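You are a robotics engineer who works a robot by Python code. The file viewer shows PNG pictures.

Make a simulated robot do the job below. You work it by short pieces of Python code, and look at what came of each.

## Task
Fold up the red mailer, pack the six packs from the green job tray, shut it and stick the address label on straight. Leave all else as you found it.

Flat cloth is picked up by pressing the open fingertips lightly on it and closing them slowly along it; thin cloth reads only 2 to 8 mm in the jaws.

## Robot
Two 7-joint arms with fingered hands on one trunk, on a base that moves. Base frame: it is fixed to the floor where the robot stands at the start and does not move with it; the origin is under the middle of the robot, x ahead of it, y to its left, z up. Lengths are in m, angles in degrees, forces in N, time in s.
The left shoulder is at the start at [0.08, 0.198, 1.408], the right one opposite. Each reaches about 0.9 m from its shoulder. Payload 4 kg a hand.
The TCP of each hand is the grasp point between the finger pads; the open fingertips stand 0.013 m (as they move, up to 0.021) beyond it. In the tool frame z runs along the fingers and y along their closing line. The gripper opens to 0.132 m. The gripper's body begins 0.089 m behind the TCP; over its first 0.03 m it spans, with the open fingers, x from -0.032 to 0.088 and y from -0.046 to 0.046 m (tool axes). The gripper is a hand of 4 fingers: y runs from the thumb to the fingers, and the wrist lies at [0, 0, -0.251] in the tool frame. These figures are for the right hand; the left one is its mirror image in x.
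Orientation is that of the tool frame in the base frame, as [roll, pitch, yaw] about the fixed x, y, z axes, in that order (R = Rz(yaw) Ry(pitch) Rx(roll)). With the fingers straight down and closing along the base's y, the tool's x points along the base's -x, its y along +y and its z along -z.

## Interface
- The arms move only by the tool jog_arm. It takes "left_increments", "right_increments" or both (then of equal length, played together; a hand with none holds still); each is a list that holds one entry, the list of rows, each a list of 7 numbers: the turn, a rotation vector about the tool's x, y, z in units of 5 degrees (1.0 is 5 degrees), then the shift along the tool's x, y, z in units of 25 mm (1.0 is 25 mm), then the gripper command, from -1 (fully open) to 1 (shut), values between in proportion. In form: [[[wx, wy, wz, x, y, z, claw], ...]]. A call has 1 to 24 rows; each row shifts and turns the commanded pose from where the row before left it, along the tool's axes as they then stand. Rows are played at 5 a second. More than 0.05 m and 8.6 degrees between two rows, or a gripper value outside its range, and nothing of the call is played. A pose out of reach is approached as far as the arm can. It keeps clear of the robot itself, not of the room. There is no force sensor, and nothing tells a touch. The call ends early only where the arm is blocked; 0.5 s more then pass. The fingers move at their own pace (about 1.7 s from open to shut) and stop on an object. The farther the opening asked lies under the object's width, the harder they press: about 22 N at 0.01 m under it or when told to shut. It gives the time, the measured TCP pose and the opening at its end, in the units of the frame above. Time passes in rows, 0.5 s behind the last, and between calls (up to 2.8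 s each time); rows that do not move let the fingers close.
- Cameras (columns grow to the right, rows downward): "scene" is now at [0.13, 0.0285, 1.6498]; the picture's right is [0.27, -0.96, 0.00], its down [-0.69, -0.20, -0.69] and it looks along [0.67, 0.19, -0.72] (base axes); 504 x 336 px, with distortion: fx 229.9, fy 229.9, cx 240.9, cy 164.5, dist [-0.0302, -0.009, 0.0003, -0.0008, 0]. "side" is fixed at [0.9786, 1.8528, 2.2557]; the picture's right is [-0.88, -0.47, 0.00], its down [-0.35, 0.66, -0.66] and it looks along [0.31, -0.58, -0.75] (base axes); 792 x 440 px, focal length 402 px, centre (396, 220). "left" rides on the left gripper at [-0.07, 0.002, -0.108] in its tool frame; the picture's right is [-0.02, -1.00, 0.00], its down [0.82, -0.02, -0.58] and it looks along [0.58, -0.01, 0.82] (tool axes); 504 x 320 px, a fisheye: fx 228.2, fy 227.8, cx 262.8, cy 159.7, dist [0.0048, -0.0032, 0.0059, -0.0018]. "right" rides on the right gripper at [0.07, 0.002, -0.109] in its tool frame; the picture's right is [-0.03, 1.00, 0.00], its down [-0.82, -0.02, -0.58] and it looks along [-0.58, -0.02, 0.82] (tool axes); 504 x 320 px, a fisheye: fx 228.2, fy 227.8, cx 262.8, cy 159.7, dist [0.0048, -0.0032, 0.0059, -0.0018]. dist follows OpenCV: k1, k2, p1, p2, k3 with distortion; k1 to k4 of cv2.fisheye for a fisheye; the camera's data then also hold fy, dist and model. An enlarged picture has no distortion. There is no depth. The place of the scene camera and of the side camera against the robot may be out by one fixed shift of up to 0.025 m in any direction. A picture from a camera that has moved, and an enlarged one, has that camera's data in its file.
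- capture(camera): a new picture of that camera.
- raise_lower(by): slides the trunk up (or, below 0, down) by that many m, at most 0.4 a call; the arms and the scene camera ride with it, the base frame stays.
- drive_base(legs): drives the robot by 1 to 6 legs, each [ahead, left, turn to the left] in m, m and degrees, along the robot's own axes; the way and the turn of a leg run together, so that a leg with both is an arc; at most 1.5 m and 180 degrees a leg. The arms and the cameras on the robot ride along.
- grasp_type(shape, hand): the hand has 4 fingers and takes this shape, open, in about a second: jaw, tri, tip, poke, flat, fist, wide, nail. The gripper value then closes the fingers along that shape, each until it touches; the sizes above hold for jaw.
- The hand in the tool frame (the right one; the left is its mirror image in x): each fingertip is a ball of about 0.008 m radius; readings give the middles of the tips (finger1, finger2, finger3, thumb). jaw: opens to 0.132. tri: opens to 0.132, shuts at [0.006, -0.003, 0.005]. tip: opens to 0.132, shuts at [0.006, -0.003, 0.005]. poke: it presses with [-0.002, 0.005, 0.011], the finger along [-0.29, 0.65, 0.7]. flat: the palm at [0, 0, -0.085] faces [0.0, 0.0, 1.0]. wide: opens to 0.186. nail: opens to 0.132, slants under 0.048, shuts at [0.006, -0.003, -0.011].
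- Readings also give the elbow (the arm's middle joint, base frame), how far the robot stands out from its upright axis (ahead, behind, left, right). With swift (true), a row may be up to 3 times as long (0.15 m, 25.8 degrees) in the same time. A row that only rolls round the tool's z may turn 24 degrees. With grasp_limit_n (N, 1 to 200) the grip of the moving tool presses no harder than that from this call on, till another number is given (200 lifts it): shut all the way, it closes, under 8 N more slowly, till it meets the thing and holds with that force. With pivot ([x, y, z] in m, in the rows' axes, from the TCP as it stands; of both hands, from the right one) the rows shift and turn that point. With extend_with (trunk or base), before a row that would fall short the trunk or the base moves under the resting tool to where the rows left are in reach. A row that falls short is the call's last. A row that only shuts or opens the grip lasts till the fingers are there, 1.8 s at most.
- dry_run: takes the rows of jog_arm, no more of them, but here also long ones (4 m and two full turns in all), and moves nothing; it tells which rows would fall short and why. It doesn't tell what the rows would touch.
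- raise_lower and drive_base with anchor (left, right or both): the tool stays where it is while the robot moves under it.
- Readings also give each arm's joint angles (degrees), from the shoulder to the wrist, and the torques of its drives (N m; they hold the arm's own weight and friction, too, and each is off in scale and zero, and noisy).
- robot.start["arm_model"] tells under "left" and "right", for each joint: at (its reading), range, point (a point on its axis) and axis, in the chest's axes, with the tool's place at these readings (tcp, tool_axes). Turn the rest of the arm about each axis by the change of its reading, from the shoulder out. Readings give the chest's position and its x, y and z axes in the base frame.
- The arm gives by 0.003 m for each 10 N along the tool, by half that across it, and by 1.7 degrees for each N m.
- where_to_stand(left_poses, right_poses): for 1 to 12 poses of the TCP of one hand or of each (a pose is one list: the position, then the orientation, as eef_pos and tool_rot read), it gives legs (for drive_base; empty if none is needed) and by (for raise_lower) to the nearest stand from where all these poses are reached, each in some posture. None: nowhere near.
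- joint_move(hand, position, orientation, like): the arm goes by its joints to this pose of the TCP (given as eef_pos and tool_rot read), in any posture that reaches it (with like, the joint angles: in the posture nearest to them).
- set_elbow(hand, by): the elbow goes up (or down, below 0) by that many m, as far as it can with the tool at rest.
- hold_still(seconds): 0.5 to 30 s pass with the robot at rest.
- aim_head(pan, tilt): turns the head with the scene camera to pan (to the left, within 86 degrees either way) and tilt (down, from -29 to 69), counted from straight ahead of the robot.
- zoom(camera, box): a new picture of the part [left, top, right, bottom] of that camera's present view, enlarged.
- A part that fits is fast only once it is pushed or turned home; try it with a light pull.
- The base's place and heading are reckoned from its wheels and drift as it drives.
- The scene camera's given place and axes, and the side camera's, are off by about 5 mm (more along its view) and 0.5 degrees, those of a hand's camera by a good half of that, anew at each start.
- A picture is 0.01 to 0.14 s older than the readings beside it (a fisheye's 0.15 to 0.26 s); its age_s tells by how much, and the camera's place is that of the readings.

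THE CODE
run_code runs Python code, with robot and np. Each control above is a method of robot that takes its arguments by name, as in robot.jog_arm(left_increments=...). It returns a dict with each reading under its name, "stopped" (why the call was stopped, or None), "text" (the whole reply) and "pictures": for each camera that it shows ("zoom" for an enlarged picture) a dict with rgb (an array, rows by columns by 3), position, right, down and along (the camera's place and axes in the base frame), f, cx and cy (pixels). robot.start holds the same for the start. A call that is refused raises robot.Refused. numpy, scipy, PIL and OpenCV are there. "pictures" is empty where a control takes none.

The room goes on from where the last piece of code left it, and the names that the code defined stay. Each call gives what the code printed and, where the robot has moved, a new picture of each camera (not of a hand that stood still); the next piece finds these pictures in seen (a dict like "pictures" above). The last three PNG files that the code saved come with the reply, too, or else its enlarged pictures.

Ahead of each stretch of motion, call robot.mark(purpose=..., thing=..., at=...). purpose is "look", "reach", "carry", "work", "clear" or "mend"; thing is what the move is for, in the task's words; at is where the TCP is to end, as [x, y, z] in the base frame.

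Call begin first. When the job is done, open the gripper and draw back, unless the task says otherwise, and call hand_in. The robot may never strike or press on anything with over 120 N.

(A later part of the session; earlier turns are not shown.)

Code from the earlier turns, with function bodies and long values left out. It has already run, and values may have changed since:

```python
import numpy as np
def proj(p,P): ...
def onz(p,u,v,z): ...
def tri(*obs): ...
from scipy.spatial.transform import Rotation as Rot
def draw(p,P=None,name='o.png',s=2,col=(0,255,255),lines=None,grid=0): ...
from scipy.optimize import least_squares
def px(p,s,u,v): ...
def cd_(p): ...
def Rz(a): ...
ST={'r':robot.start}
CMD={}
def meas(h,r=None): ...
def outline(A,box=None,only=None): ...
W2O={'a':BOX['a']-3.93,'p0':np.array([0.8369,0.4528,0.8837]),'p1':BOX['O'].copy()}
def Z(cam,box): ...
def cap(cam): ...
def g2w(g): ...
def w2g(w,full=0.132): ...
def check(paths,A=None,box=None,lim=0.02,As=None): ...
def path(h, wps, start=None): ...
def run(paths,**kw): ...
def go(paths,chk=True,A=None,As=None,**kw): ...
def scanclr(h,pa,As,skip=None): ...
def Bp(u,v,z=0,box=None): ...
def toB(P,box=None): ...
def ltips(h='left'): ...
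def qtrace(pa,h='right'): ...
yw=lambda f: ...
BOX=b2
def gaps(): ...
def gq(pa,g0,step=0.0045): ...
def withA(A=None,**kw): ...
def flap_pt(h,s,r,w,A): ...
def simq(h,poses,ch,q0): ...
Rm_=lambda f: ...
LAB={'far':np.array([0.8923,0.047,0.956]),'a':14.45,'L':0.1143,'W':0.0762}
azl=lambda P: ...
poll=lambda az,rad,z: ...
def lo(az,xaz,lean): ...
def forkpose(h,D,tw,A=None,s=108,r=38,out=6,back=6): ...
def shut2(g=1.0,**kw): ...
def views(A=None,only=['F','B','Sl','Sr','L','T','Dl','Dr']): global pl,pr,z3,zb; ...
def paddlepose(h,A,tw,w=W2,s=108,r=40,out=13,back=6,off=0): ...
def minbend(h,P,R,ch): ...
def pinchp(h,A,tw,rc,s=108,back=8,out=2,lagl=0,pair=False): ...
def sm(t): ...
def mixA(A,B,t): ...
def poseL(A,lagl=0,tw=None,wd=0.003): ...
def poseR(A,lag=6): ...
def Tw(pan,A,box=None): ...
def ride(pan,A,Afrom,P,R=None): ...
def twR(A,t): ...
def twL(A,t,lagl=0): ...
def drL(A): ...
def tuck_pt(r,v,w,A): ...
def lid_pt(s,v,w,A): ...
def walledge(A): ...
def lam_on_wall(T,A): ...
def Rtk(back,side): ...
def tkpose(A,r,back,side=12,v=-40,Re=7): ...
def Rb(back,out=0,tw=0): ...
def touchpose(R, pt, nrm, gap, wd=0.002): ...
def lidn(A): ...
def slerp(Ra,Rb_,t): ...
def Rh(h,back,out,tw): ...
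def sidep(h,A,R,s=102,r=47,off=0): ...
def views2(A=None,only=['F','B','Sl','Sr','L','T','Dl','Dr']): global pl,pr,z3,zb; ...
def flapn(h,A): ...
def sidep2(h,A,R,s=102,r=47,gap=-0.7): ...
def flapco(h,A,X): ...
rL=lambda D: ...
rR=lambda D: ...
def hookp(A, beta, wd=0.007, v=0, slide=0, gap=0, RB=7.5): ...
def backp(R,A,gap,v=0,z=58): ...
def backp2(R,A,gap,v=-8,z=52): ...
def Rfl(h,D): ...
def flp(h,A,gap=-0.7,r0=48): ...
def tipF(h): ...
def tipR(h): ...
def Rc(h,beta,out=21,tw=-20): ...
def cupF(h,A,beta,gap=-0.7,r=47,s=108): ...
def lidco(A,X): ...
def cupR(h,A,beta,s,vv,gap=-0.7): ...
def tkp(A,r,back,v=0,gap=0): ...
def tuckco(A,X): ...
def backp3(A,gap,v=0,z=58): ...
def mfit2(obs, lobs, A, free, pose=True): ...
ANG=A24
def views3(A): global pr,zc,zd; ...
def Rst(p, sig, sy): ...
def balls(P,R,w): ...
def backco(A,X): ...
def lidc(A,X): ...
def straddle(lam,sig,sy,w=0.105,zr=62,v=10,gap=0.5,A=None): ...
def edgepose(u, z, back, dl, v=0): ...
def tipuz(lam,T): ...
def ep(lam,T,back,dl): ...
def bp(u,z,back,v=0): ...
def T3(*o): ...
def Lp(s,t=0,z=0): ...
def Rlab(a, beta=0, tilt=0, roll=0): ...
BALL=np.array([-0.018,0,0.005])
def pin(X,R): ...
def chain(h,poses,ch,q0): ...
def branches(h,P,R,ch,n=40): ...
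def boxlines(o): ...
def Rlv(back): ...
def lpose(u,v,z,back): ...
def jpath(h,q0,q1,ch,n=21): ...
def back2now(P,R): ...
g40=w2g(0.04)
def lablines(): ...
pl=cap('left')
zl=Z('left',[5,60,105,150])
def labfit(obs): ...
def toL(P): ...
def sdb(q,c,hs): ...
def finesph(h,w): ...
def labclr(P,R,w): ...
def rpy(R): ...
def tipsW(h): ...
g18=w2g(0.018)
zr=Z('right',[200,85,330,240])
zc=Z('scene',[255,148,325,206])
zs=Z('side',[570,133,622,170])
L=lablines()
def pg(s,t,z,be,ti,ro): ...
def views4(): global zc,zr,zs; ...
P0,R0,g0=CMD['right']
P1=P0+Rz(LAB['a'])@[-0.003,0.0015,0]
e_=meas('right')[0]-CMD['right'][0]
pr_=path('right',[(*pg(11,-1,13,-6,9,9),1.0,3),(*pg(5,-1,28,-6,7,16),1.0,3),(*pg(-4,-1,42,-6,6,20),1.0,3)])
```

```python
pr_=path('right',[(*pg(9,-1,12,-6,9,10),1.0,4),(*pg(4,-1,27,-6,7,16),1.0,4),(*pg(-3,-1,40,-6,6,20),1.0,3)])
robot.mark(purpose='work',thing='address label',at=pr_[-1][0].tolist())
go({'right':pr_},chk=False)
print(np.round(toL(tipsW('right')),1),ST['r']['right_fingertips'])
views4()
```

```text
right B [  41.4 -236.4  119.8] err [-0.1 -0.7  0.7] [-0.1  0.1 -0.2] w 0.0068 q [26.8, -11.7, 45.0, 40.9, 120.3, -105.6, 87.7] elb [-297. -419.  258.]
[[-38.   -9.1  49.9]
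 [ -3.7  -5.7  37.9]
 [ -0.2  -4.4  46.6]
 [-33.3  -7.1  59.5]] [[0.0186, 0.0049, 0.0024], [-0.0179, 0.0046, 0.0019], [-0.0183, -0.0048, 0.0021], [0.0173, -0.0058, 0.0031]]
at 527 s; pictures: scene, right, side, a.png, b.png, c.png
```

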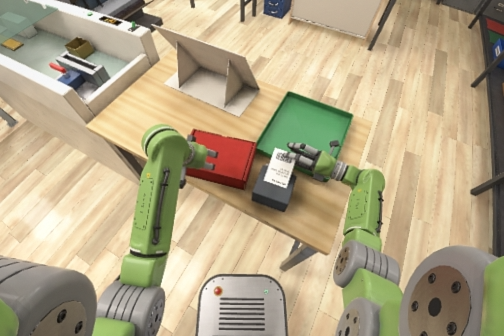

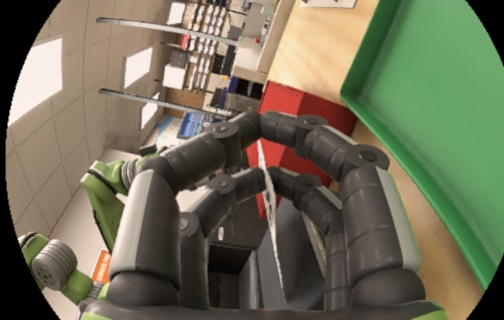

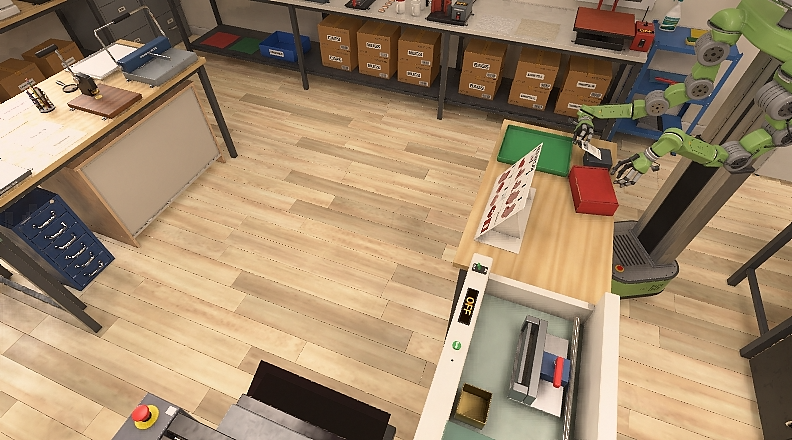

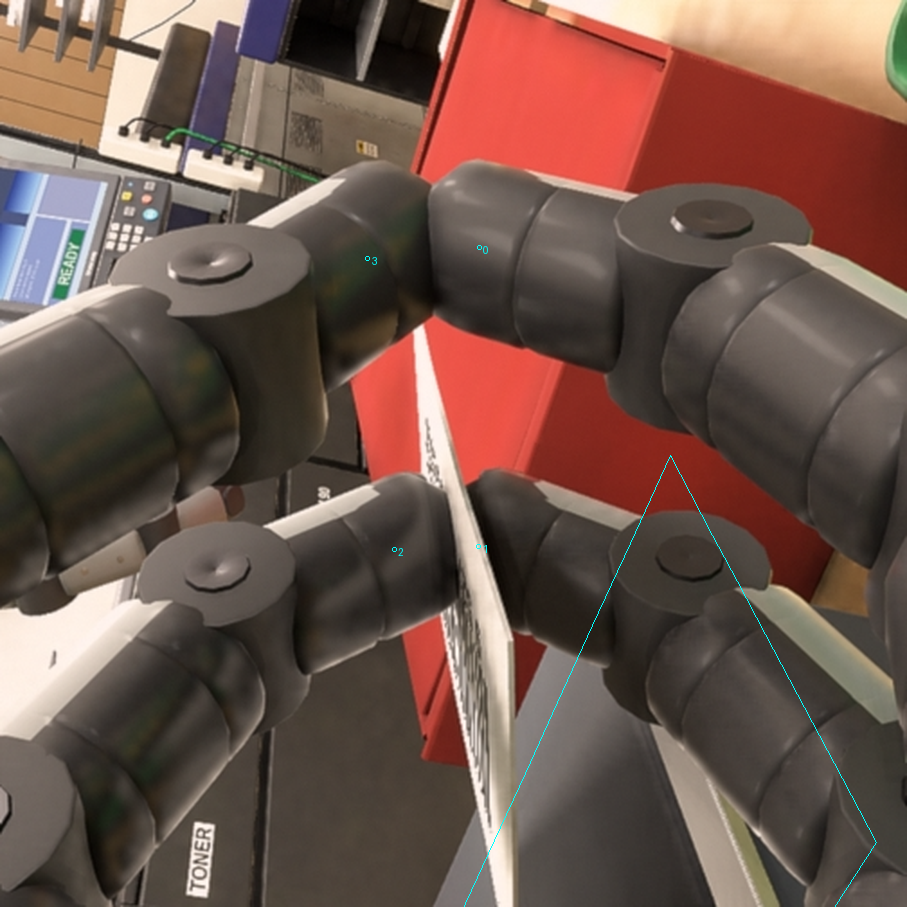

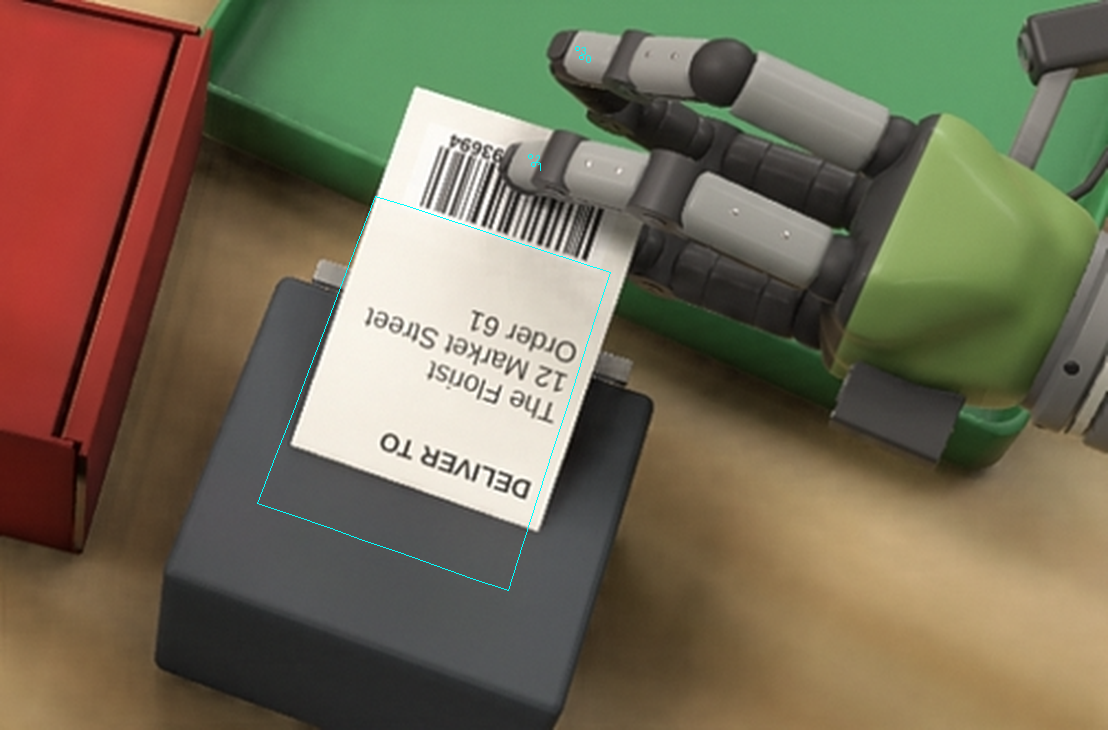

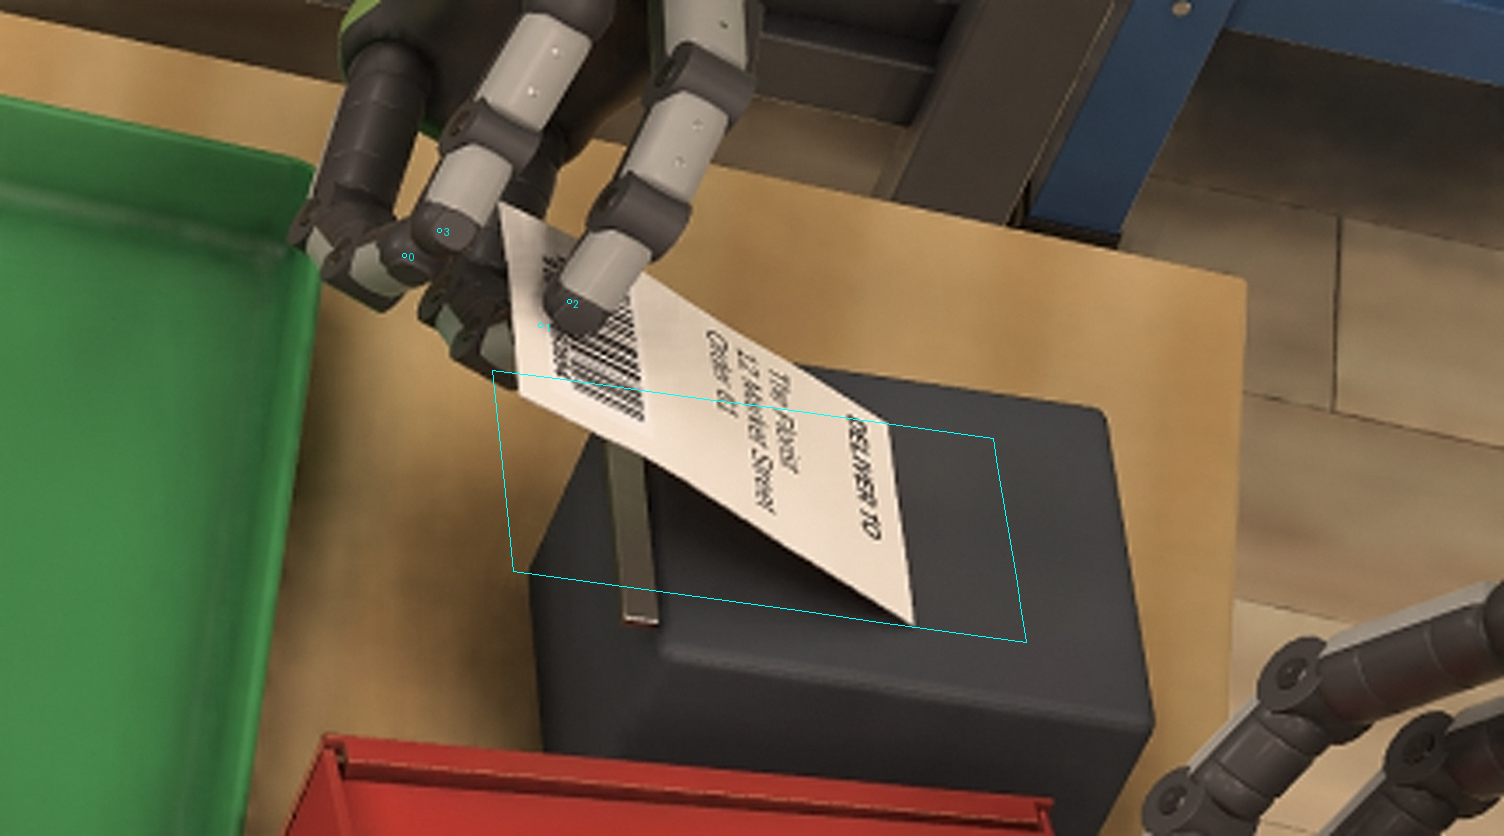

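```python
def pb(u,v,z,yaw,ti,ro):
    P,R=pin(Bp(u,v,z),Rlab(BOX['a']+yaw,-6,ti,ro));return P-e_,R
PH=pb(34,5,74+78,0,6,24)
pr_=path('right',[(*pg(-8,8,80,-6,6,21),1.0,4),(*pb(32,-110,74+92,-3,6,22),1.0,5),(*PH,1.0,7)])
robot.mark(purpose='carry',thing='address label',at=pb(34,5,74+48,0,6,26)[0].tolist())
go({'right':pr_})
print(ltips('right'))
def views5(extra=[]):
    global zl,zc,zs,pl
    LL=outline(ANG,only=['L'])+extra
    pl=cap('left');draw(pl,None,'a.png',2.9,lines=LL)
    zc=Z('scene',[185,118,275,196]);draw(zc,tipsW('right'),'b.png',2.3,lines=LL)
    zs=Z('side',[560,152,628,210]);draw(zs,tipsW('right'),'c.png',1.9,lines=LL)
views5()
```

```text
16 rows;  {'right': array([ -6.,  -1.,  41.,  39., 112., -72.,  75.])}
right B [ 48.   -2.1 161.8] err [-1.1  0.1  1. ] [ 0.2 -0.2  0.1] w 0.0068 q [-6.0, -1.3, 41.1, 39.7, 112.7, -72.4, 75.6] elb [-263. -357.  266.]
[[ 67.2  -2.2 164.8]
 [ 33.8   1.2 150.2]
 [ 29.8   2.3 158.6]
 [ 61.8  -0.3 174. ]]
at 536 s; pictures: scene, right, side, a.png, b.png, c.png
```

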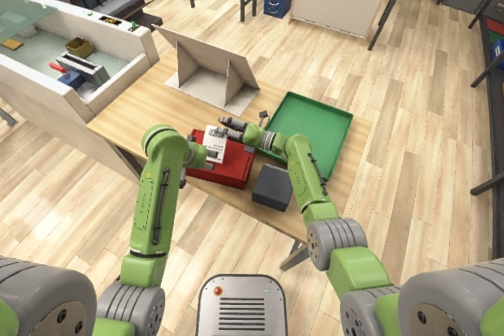

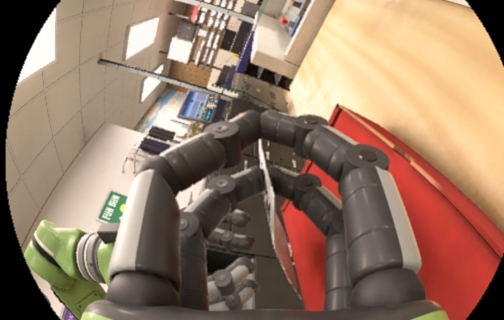

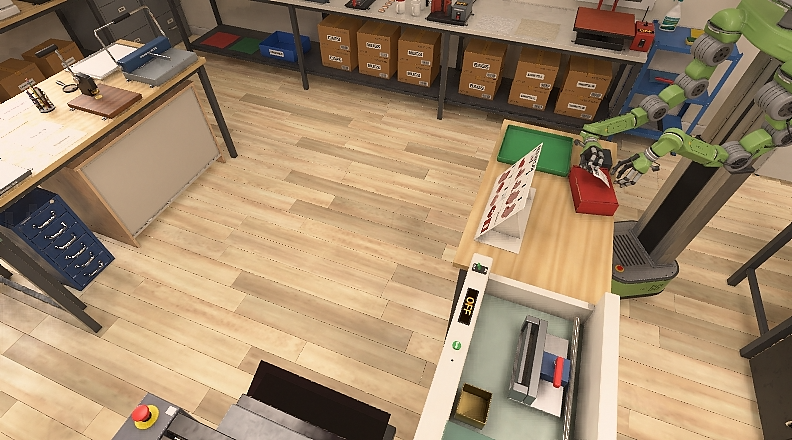

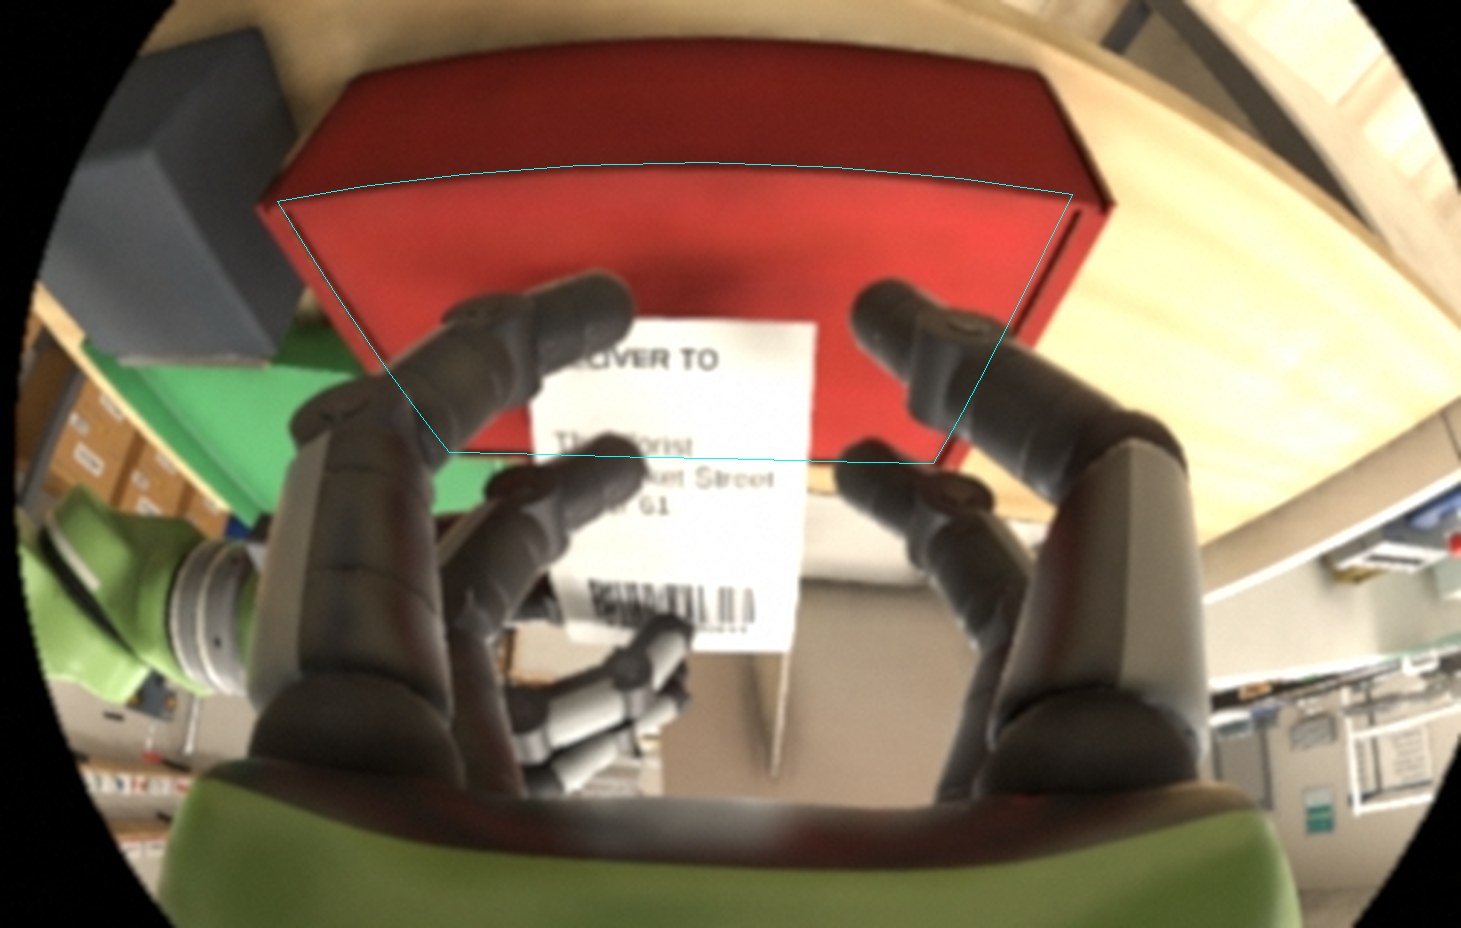

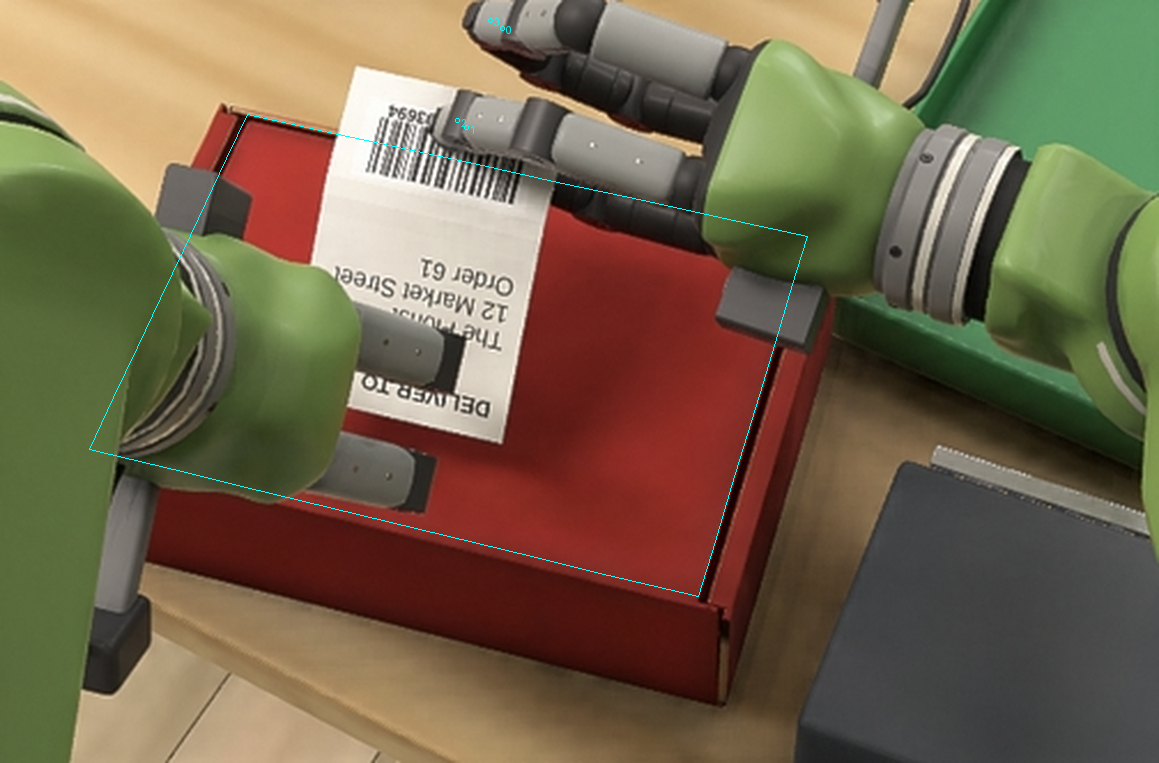

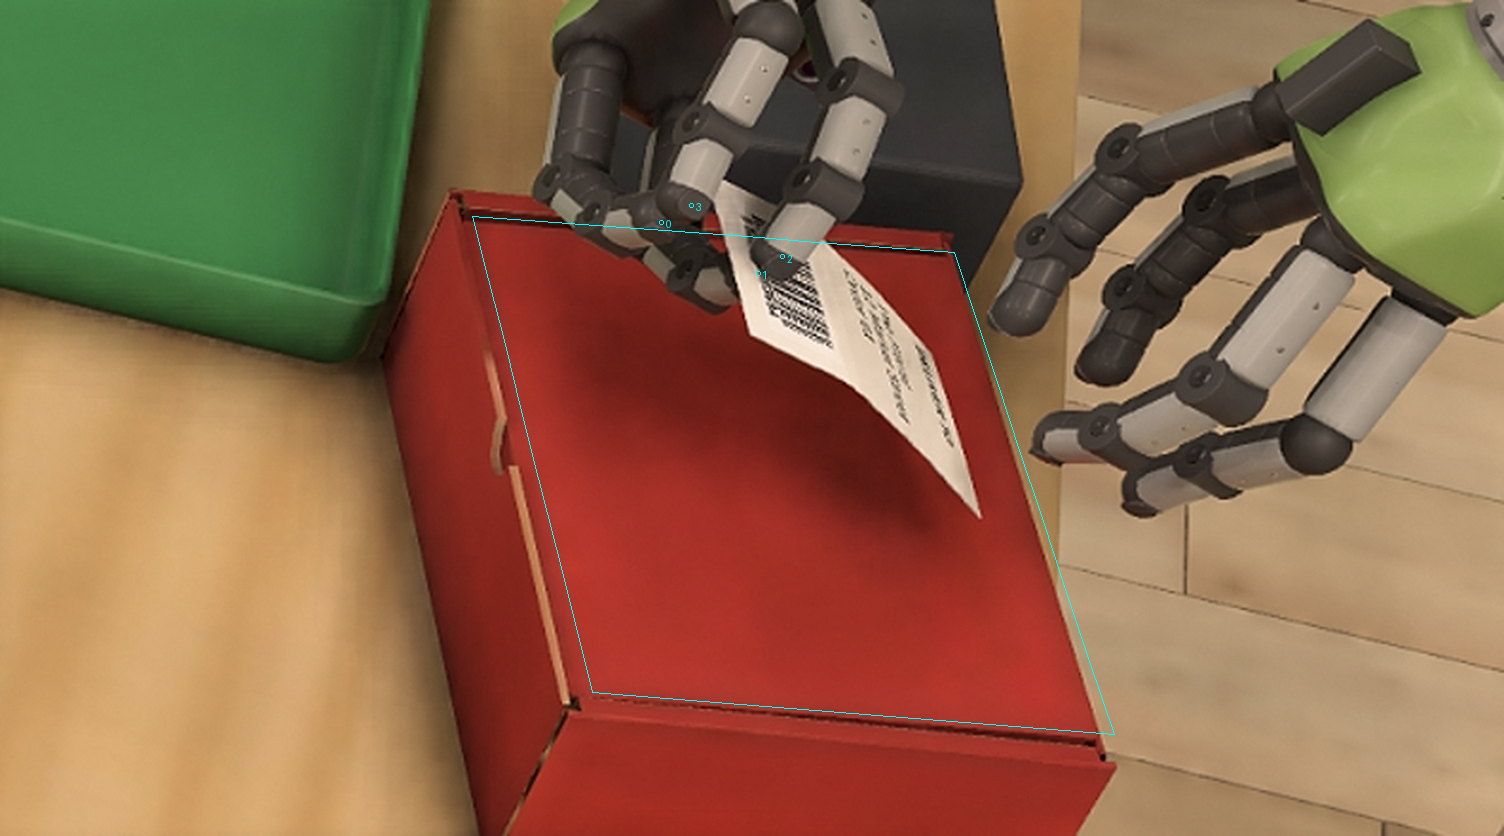

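```python
def lidc3(su,sv): return np.array([(76.6 if su>0 else -77.5),110.5*sv,73.5])
def reg(p,s,cs):
    # shift the camera so that the lid's corners land where they are seen
    def un(x):
        q=cd_(p);q['position']=np.array(p['position'])+x[:3]/1000;R=Rot.from_rotvec(np.radians(x[3:])).as_matrix()
        for k in('right','down','along'):q[k]=R@np.array(p[k])
        return q
    def res(x):
        q=un(x);o=[x[:3]/6,x[3:]/0.4]
        for k,c in cs:
            X=Bp(*lidc3(*k));o.append((proj(q,X)[0]-px(p,s,*c)[1:])/(p['f']/np.linalg.norm(X-p['position'])/1000)/0.7)
        return np.concatenate(o)
    r=least_squares(res,np.zeros(6));print('reg',np.round(r.x,1),np.round(r.fun[6:]*0.7,1));return un(r.x)
qs_=reg(zs,1.9,[((1,1),(582,698)),((-1,1),(1097,738)),((1,-1),(472,222)),((-1,-1),(945,255))])
qc_=reg(zc,2.3,[((1,1),(244,121)),((-1,-1),(703,602))])
ql_=reg(pl,2.9,[((-1,1),(1072,207)),((-1,-1),(287,208))])
def TB(*o):
    X,e=tri(*[px(*k) for k in o]);print(np.round(toB(X),1),np.round(np.array(e)*1000,1));return toB(X)
FL=TB((qc_,2.3,357,66),(qs_,1.9,750,335),(ql_,2.9,791,653))
FR=TB((qs_,1.9,714,178),(ql_,2.9,570,640))
NL=TB((qs_,1.9,981,519),(ql_,2.9,817,323))
NR=TB((qc_,2.3,502,444),(qs_,1.9,931,350))
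for a,b in((FL,FR),(NL,NR)):d=a-b;print(np.round(np.linalg.norm(d),1),'yaw',np.round(np.degrees(np.arctan2(-d[0],d[1])),1),'left side higher by deg',np.round(np.degrees(np.arcsin(d[2]/np.linalg.norm(d))),1))
for a,b in((FL,NL),(FR,NR)):d=a-b;print(np.round(np.linalg.norm(d),1),'yaw',np.round(np.degrees(np.arctan2(d[1],d[0])),1))
zl=Z('left',[170,90,300,235]);draw(zl,None,'a.png',1.8)
```

```text
reg [-3.   3.5 11.9  0.1  0.2  0.2] [ 0.3 -1.   1.2  0.6 -1.7 -0.8  0.2  1.1]
reg [ 1.2  3.  -1.4  0.1 -0.  -0.3] [ 0.2 -0.1 -0.3  0.1]
reg [-2.3 -2.3  2.  -0.1 -0.   0.1] [ 0.1 -0.1 -0.   0.1]
[ 45.1  41.9 163.1] [0.7 1.5 1.3]
[ 42.2 -33.4 162.2] [0.4 0.4]
[-47.9  42.7  97.3] [1. 1.]
[-48.4 -34.   98.5] [1. 1.]
75.4 yaw -2.2 left side higher by deg 0.7
76.7 yaw -0.4 left side higher by deg -0.9
113.9 yaw -0.5
110.8 yaw 0.4
at 538 s; pictures: a.png
```

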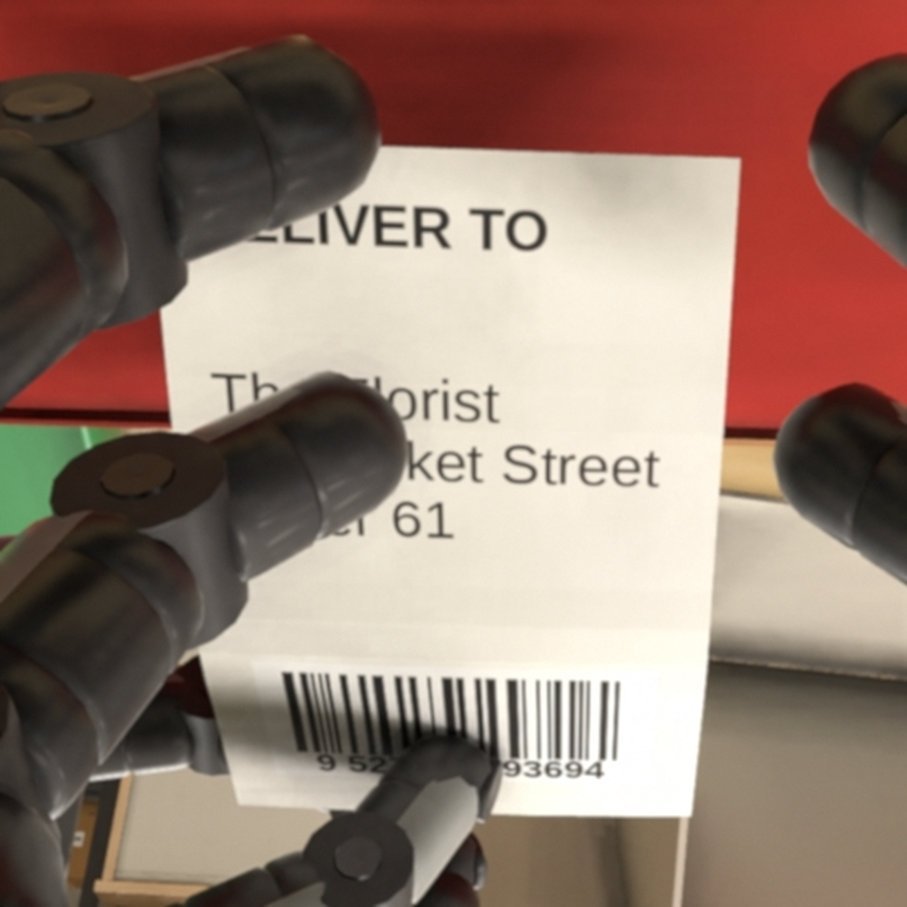

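```python
P0,R0,g0=CMD['right'];Bv=lambda *a:Rz(BOX['a'])@np.array(a,float)/1000
pr_=path('right',[(P0+Bv(-6,0,-20),R0,1.0,4),(P0+Bv(-5.5,0,-32),R0,1.0,5)])
eL=Bv(3,-1.5,0)
def lq(u,v,z,back): P,R=lpose(u,v,z,back);return P-eL,R
pl_=path('left',[(None,None,None,1),(*lq(-52,6,104,36),g40,8)])
check({'left':pl_,'right':pr_});qtrace(pl_,'left');scanclr('right',pr_,[ANG])
go({'left':pl_,'right':pr_},chk=False)
print(ltips('left'),ltips('right'))
views5()
```

```text
9 rows; left/tip/B 2@8, left/tip/L 2@8, right/fing/L 7@8, right/body/Rr 11@8, right/body/Ir 11@8, right/body/L 11@8, right/body/Dr 11@8, right/body/Sr 12@8, right/body/label 17@8, right/body/FEr 19@8 {'left': array([ -9., -42.,  55.,  91.,  27., -81., -73.]), 'right': array([ -6.,   2.,  35.,  36., 115., -72.,  70.])}
radius/q2 414/-39 414/-39 414/-40 414/-40 413/-41 413/-41 413/-42 413/-42 413/-42
0:L33 1:L28 2:L23 3:L19 4:L16 5:L13 6:L11 7:L9 8:L7
left B [-68.8   5.6  97.8] err [ 3.7 -1.9  0.3] [ 0.1 -0.3 -0.4] w 0.0396 q [-9.6, -41.9, 55.3, 91.0, 26.3, -80.5, -72.7] elb [-522.  -22.  260.]
right B [ 44.2  -2.2 129.1] err [0.6 0.  0.3] [ 0.2 -0.2  0. ] w 0.0068 q [-6.3, 2.1, 35.4, 36.5, 115.7, -72.5, 69.4] elb [-257. -356.  257.]
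[[-80.7 -22.   82.7]
 [-51.3 -22.6 103.8]
 [-51.   33.4 104.4]
 [-79.   33.3  82.3]] [[ 63.4  -2.2 132.1]
 [ 30.1   1.1 117.5]
 [ 26.    2.3 125.9]
 [ 58.   -0.3 141.3]]
at 546 s; pictures: scene, right, left, side, a.png, b.png, c.png
```

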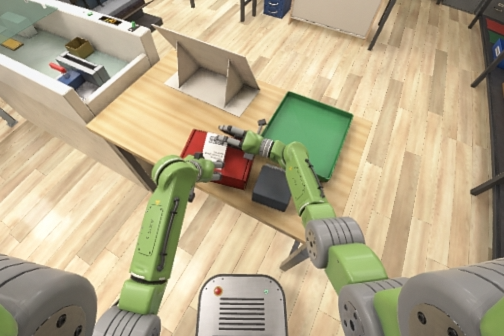

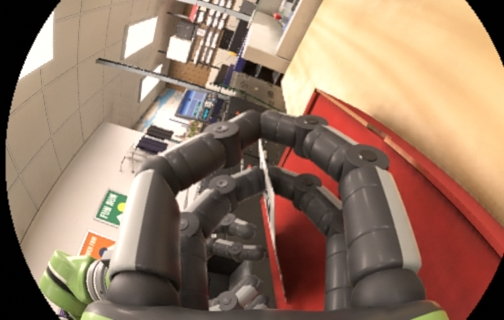

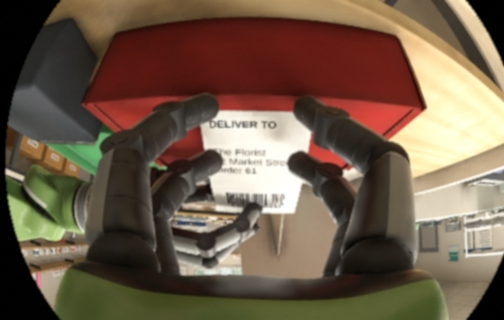

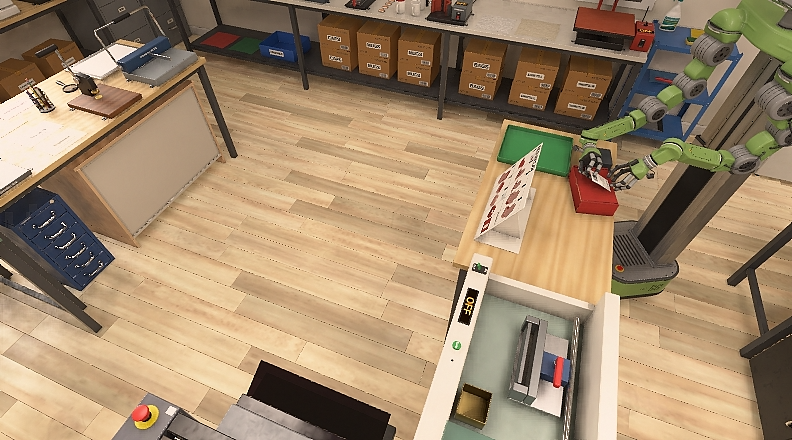

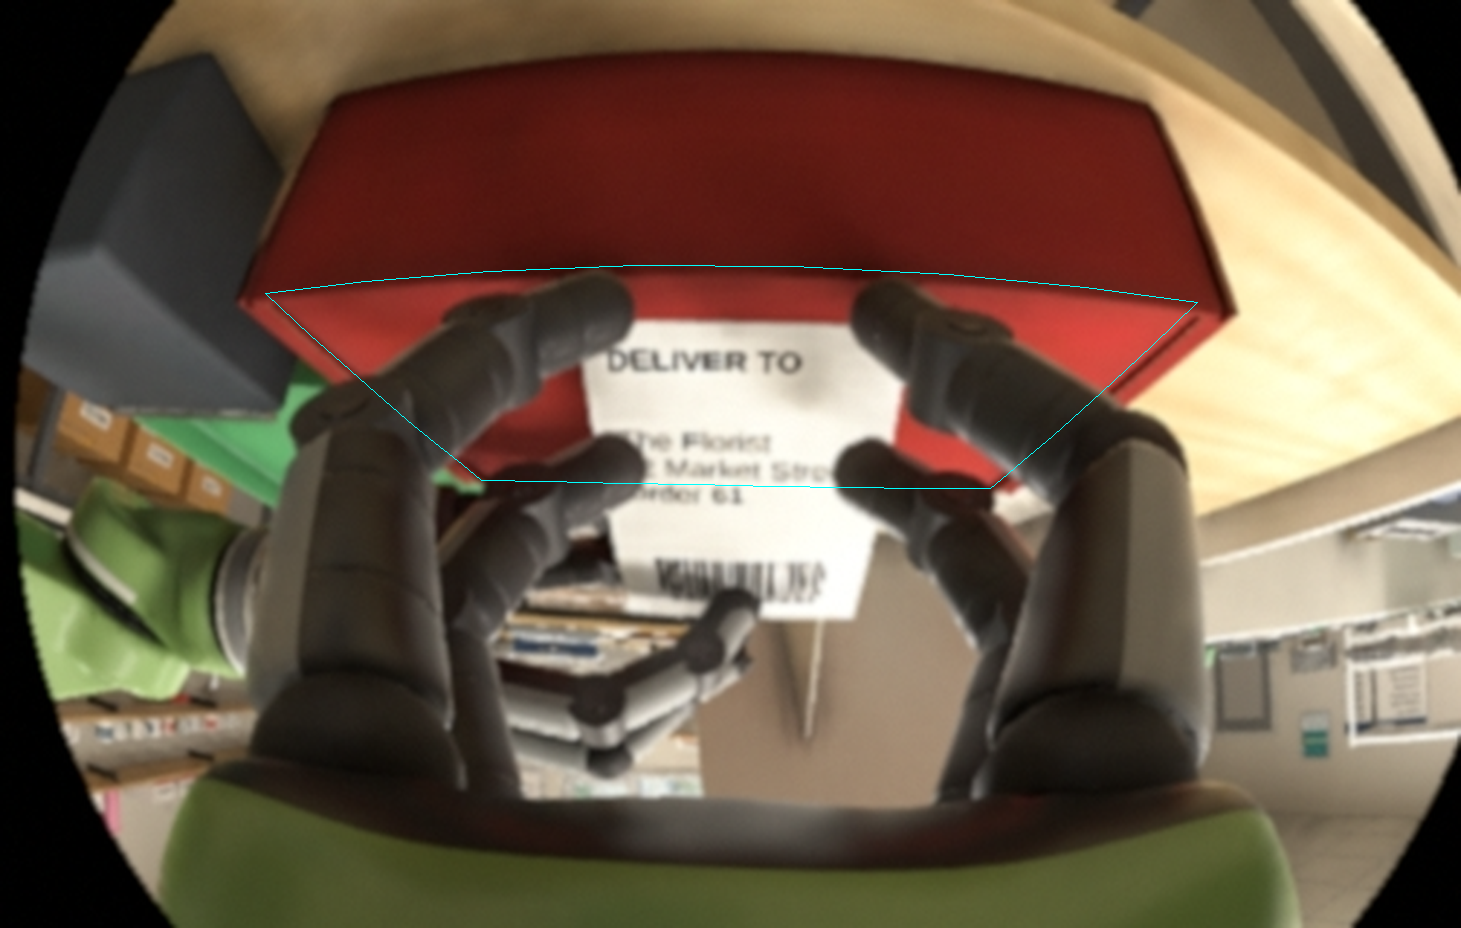

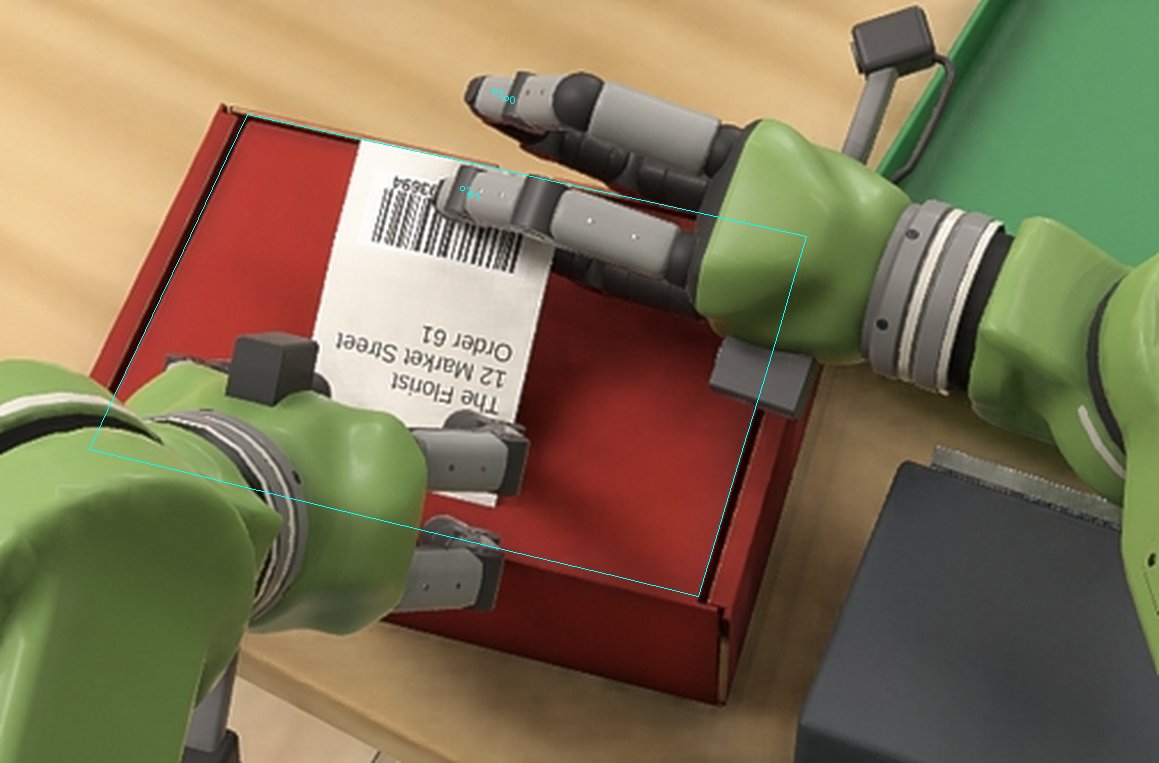

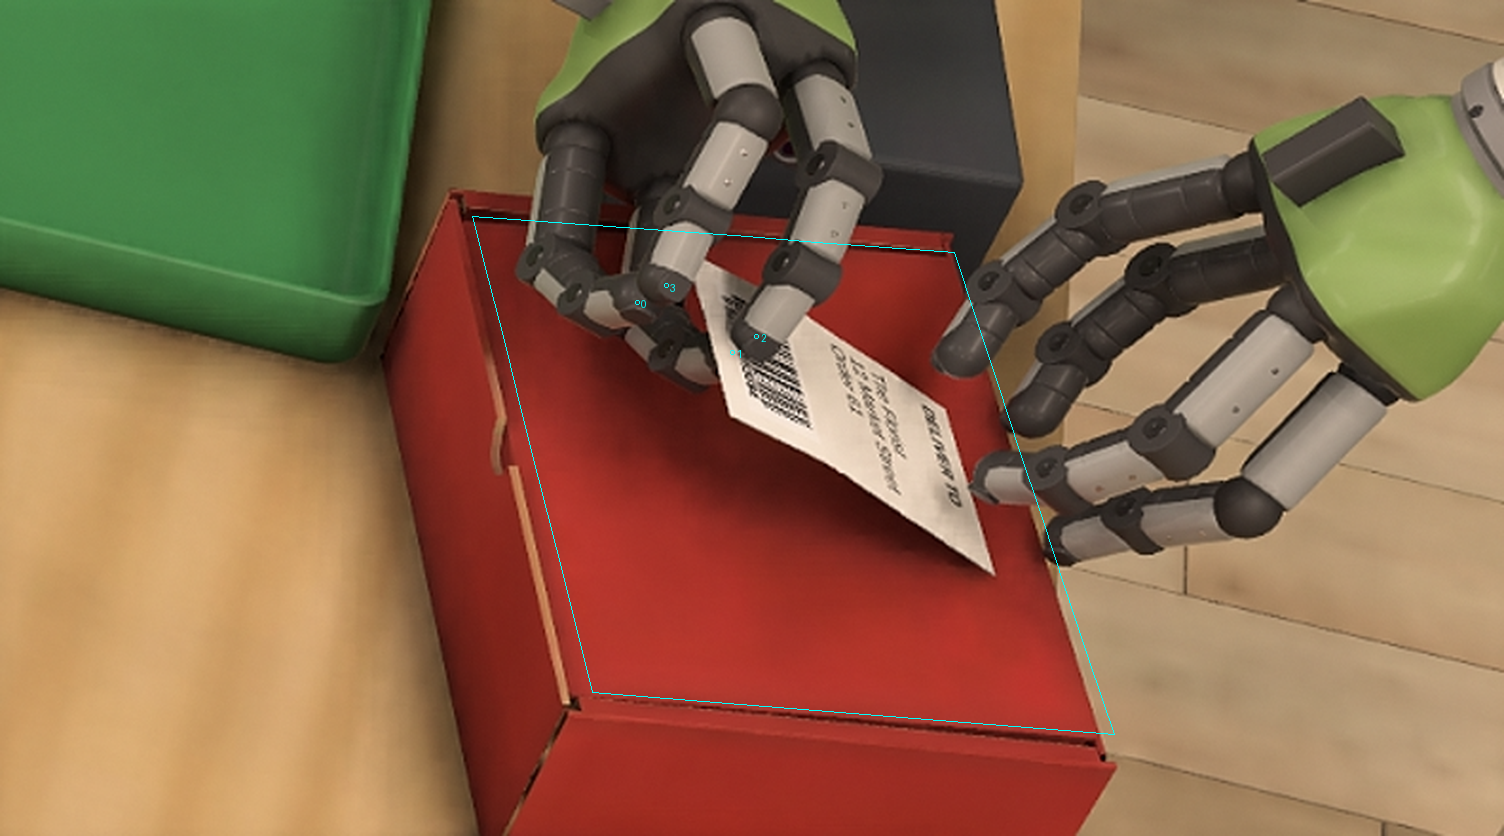

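```python
qs_=reg(zs,1.9,[((1,1),(582,698)),((-1,1),(1097,738)),((1,-1),(472,222)),((-1,-1),(945,255))])
qc_=reg(zc,2.3,[((1,1),(244,121)),((-1,-1),(703,602))])
zlid=Bp(0,0,73.5)[2]
NL=toB(onz(*px(qs_,1.9,994,575),zlid));NR=toB(onz(*px(qs_,1.9,945,408),zlid));NR2=toB(onz(*px(qc_,2.3,495,506),zlid));print(np.round([NL,NR,NR2],1))
d=NL-NR;print(np.degrees(np.arctan2(-d[0],d[1])))
FL=TB((qc_,2.3,361,140),(qs_,1.9,730,416));print(np.degrees(np.arctan2(*(FL-NL)[1::-1])))
a_=[toB(onz(*px(pl,2.9,*c),zlid)) for c in((640,319),(845,323))];b_=[toB(onz(*px(pl,2.9,*c),zlid)) for c in((400,280),(1080,295))]
print(np.round(a_,1),np.round(b_,1),[np.degrees(np.arctan2(-(k[1]-k[0])[0],(k[1]-k[0])[1])) for k in(a_,b_)])
```

```text
reg [-3.   3.5 11.9  0.1  0.2  0.2] [ 0.3 -1.   1.2  0.6 -1.7 -0.8  0.2  1.1]
reg [ 1.2  3.1 -1.4  0.1 -0.  -0.3] [ 0.2 -0.1 -0.3  0.1]
[[-60.9  40.7  73.5]
 [-61.9 -36.1  73.5]
 [-60.  -32.3  73.5]]
-0.77528352223191
[ 39.1  41.9 130.6] [1.2 1.2]
0.6692963470939491
[[-60.5 -17.2  73.5]
 [-60.1  28.1  73.5]] [[-80.5 -67.6  73.5]
 [-78.1  77.2  73.5]] [-0.5439498015702, -0.9297404790020681]
at 546 s; pictures: none, as the robot has not moved
```

```python
def lr(u,v,z,back,tw=0):
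    R=Rlv(back);return Bp(u,v,z)-R@np.array([-0.018,0,0.005])-eL,R
P0,R0,g0=CMD['right']
pr_=path('right',[(None,None,None,2),(P0+Bv(-4,0,-1),R0,1.0,6)])
pl_=path('left',[(*lr(-68,4.5,91,36),g40,2),(*lr(-53,4,88,36),g40,2),(*lr(-50,4,77.5,36),g40,4)])
robot.mark(purpose='work',thing='address label',at=pl_[-1][0].tolist())
go({'left':pl_,'right':pr_})
print(ltips('left'),ltips('right'))
views5()
```

```text
8 rows; left/tip/L -4@7, right/fing/L 6@7, left/tip/B 7@0, right/body/Ir 10@7, right/body/Rr 10@7, right/body/L 10@7, right/body/Dr 10@7, right/body/Sr 11@7, right/body/label 15@7, right/body/FEr 19@7 {'left': array([-10., -35.,  55.,  85.,  26., -81., -72.]), 'right': array([ -6.,   2.,  36.,  37., 115., -72.,  70.])}
left B [-37.    2.2  97.8] err [ 4.4 -3.3  5.7] [-0.  -0.6 -0.2] w 0.0402 q [-10.5, -35.3, 55.1, 84.9, 25.8, -80.7, -71.5] elb [-493.  -18.  258.]
right B [ 37.6  -2.5 127.1] err [-2.1 -0.3 -0.7] [ 0.3 -0.2  0.2] w 0.0067 q [-6.5, 1.1, 35.7, 37.2, 115.7, -72.3, 69.2] elb [-259. -355.  259.]
[[-48.8 -25.5  82.7]
 [-19.5 -26.  103.9]
 [-19.3  30.  104.4]
 [-47.2  29.8  82.2]] [[ 56.7  -2.5 130.1]
 [ 23.5   1.4 114.4]
 [ 19.3   1.9 123.9]
 [ 51.4  -0.7 139.3]]
at 554 s; pictures: scene, right, left, side, a.png, b.png, c.png
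```

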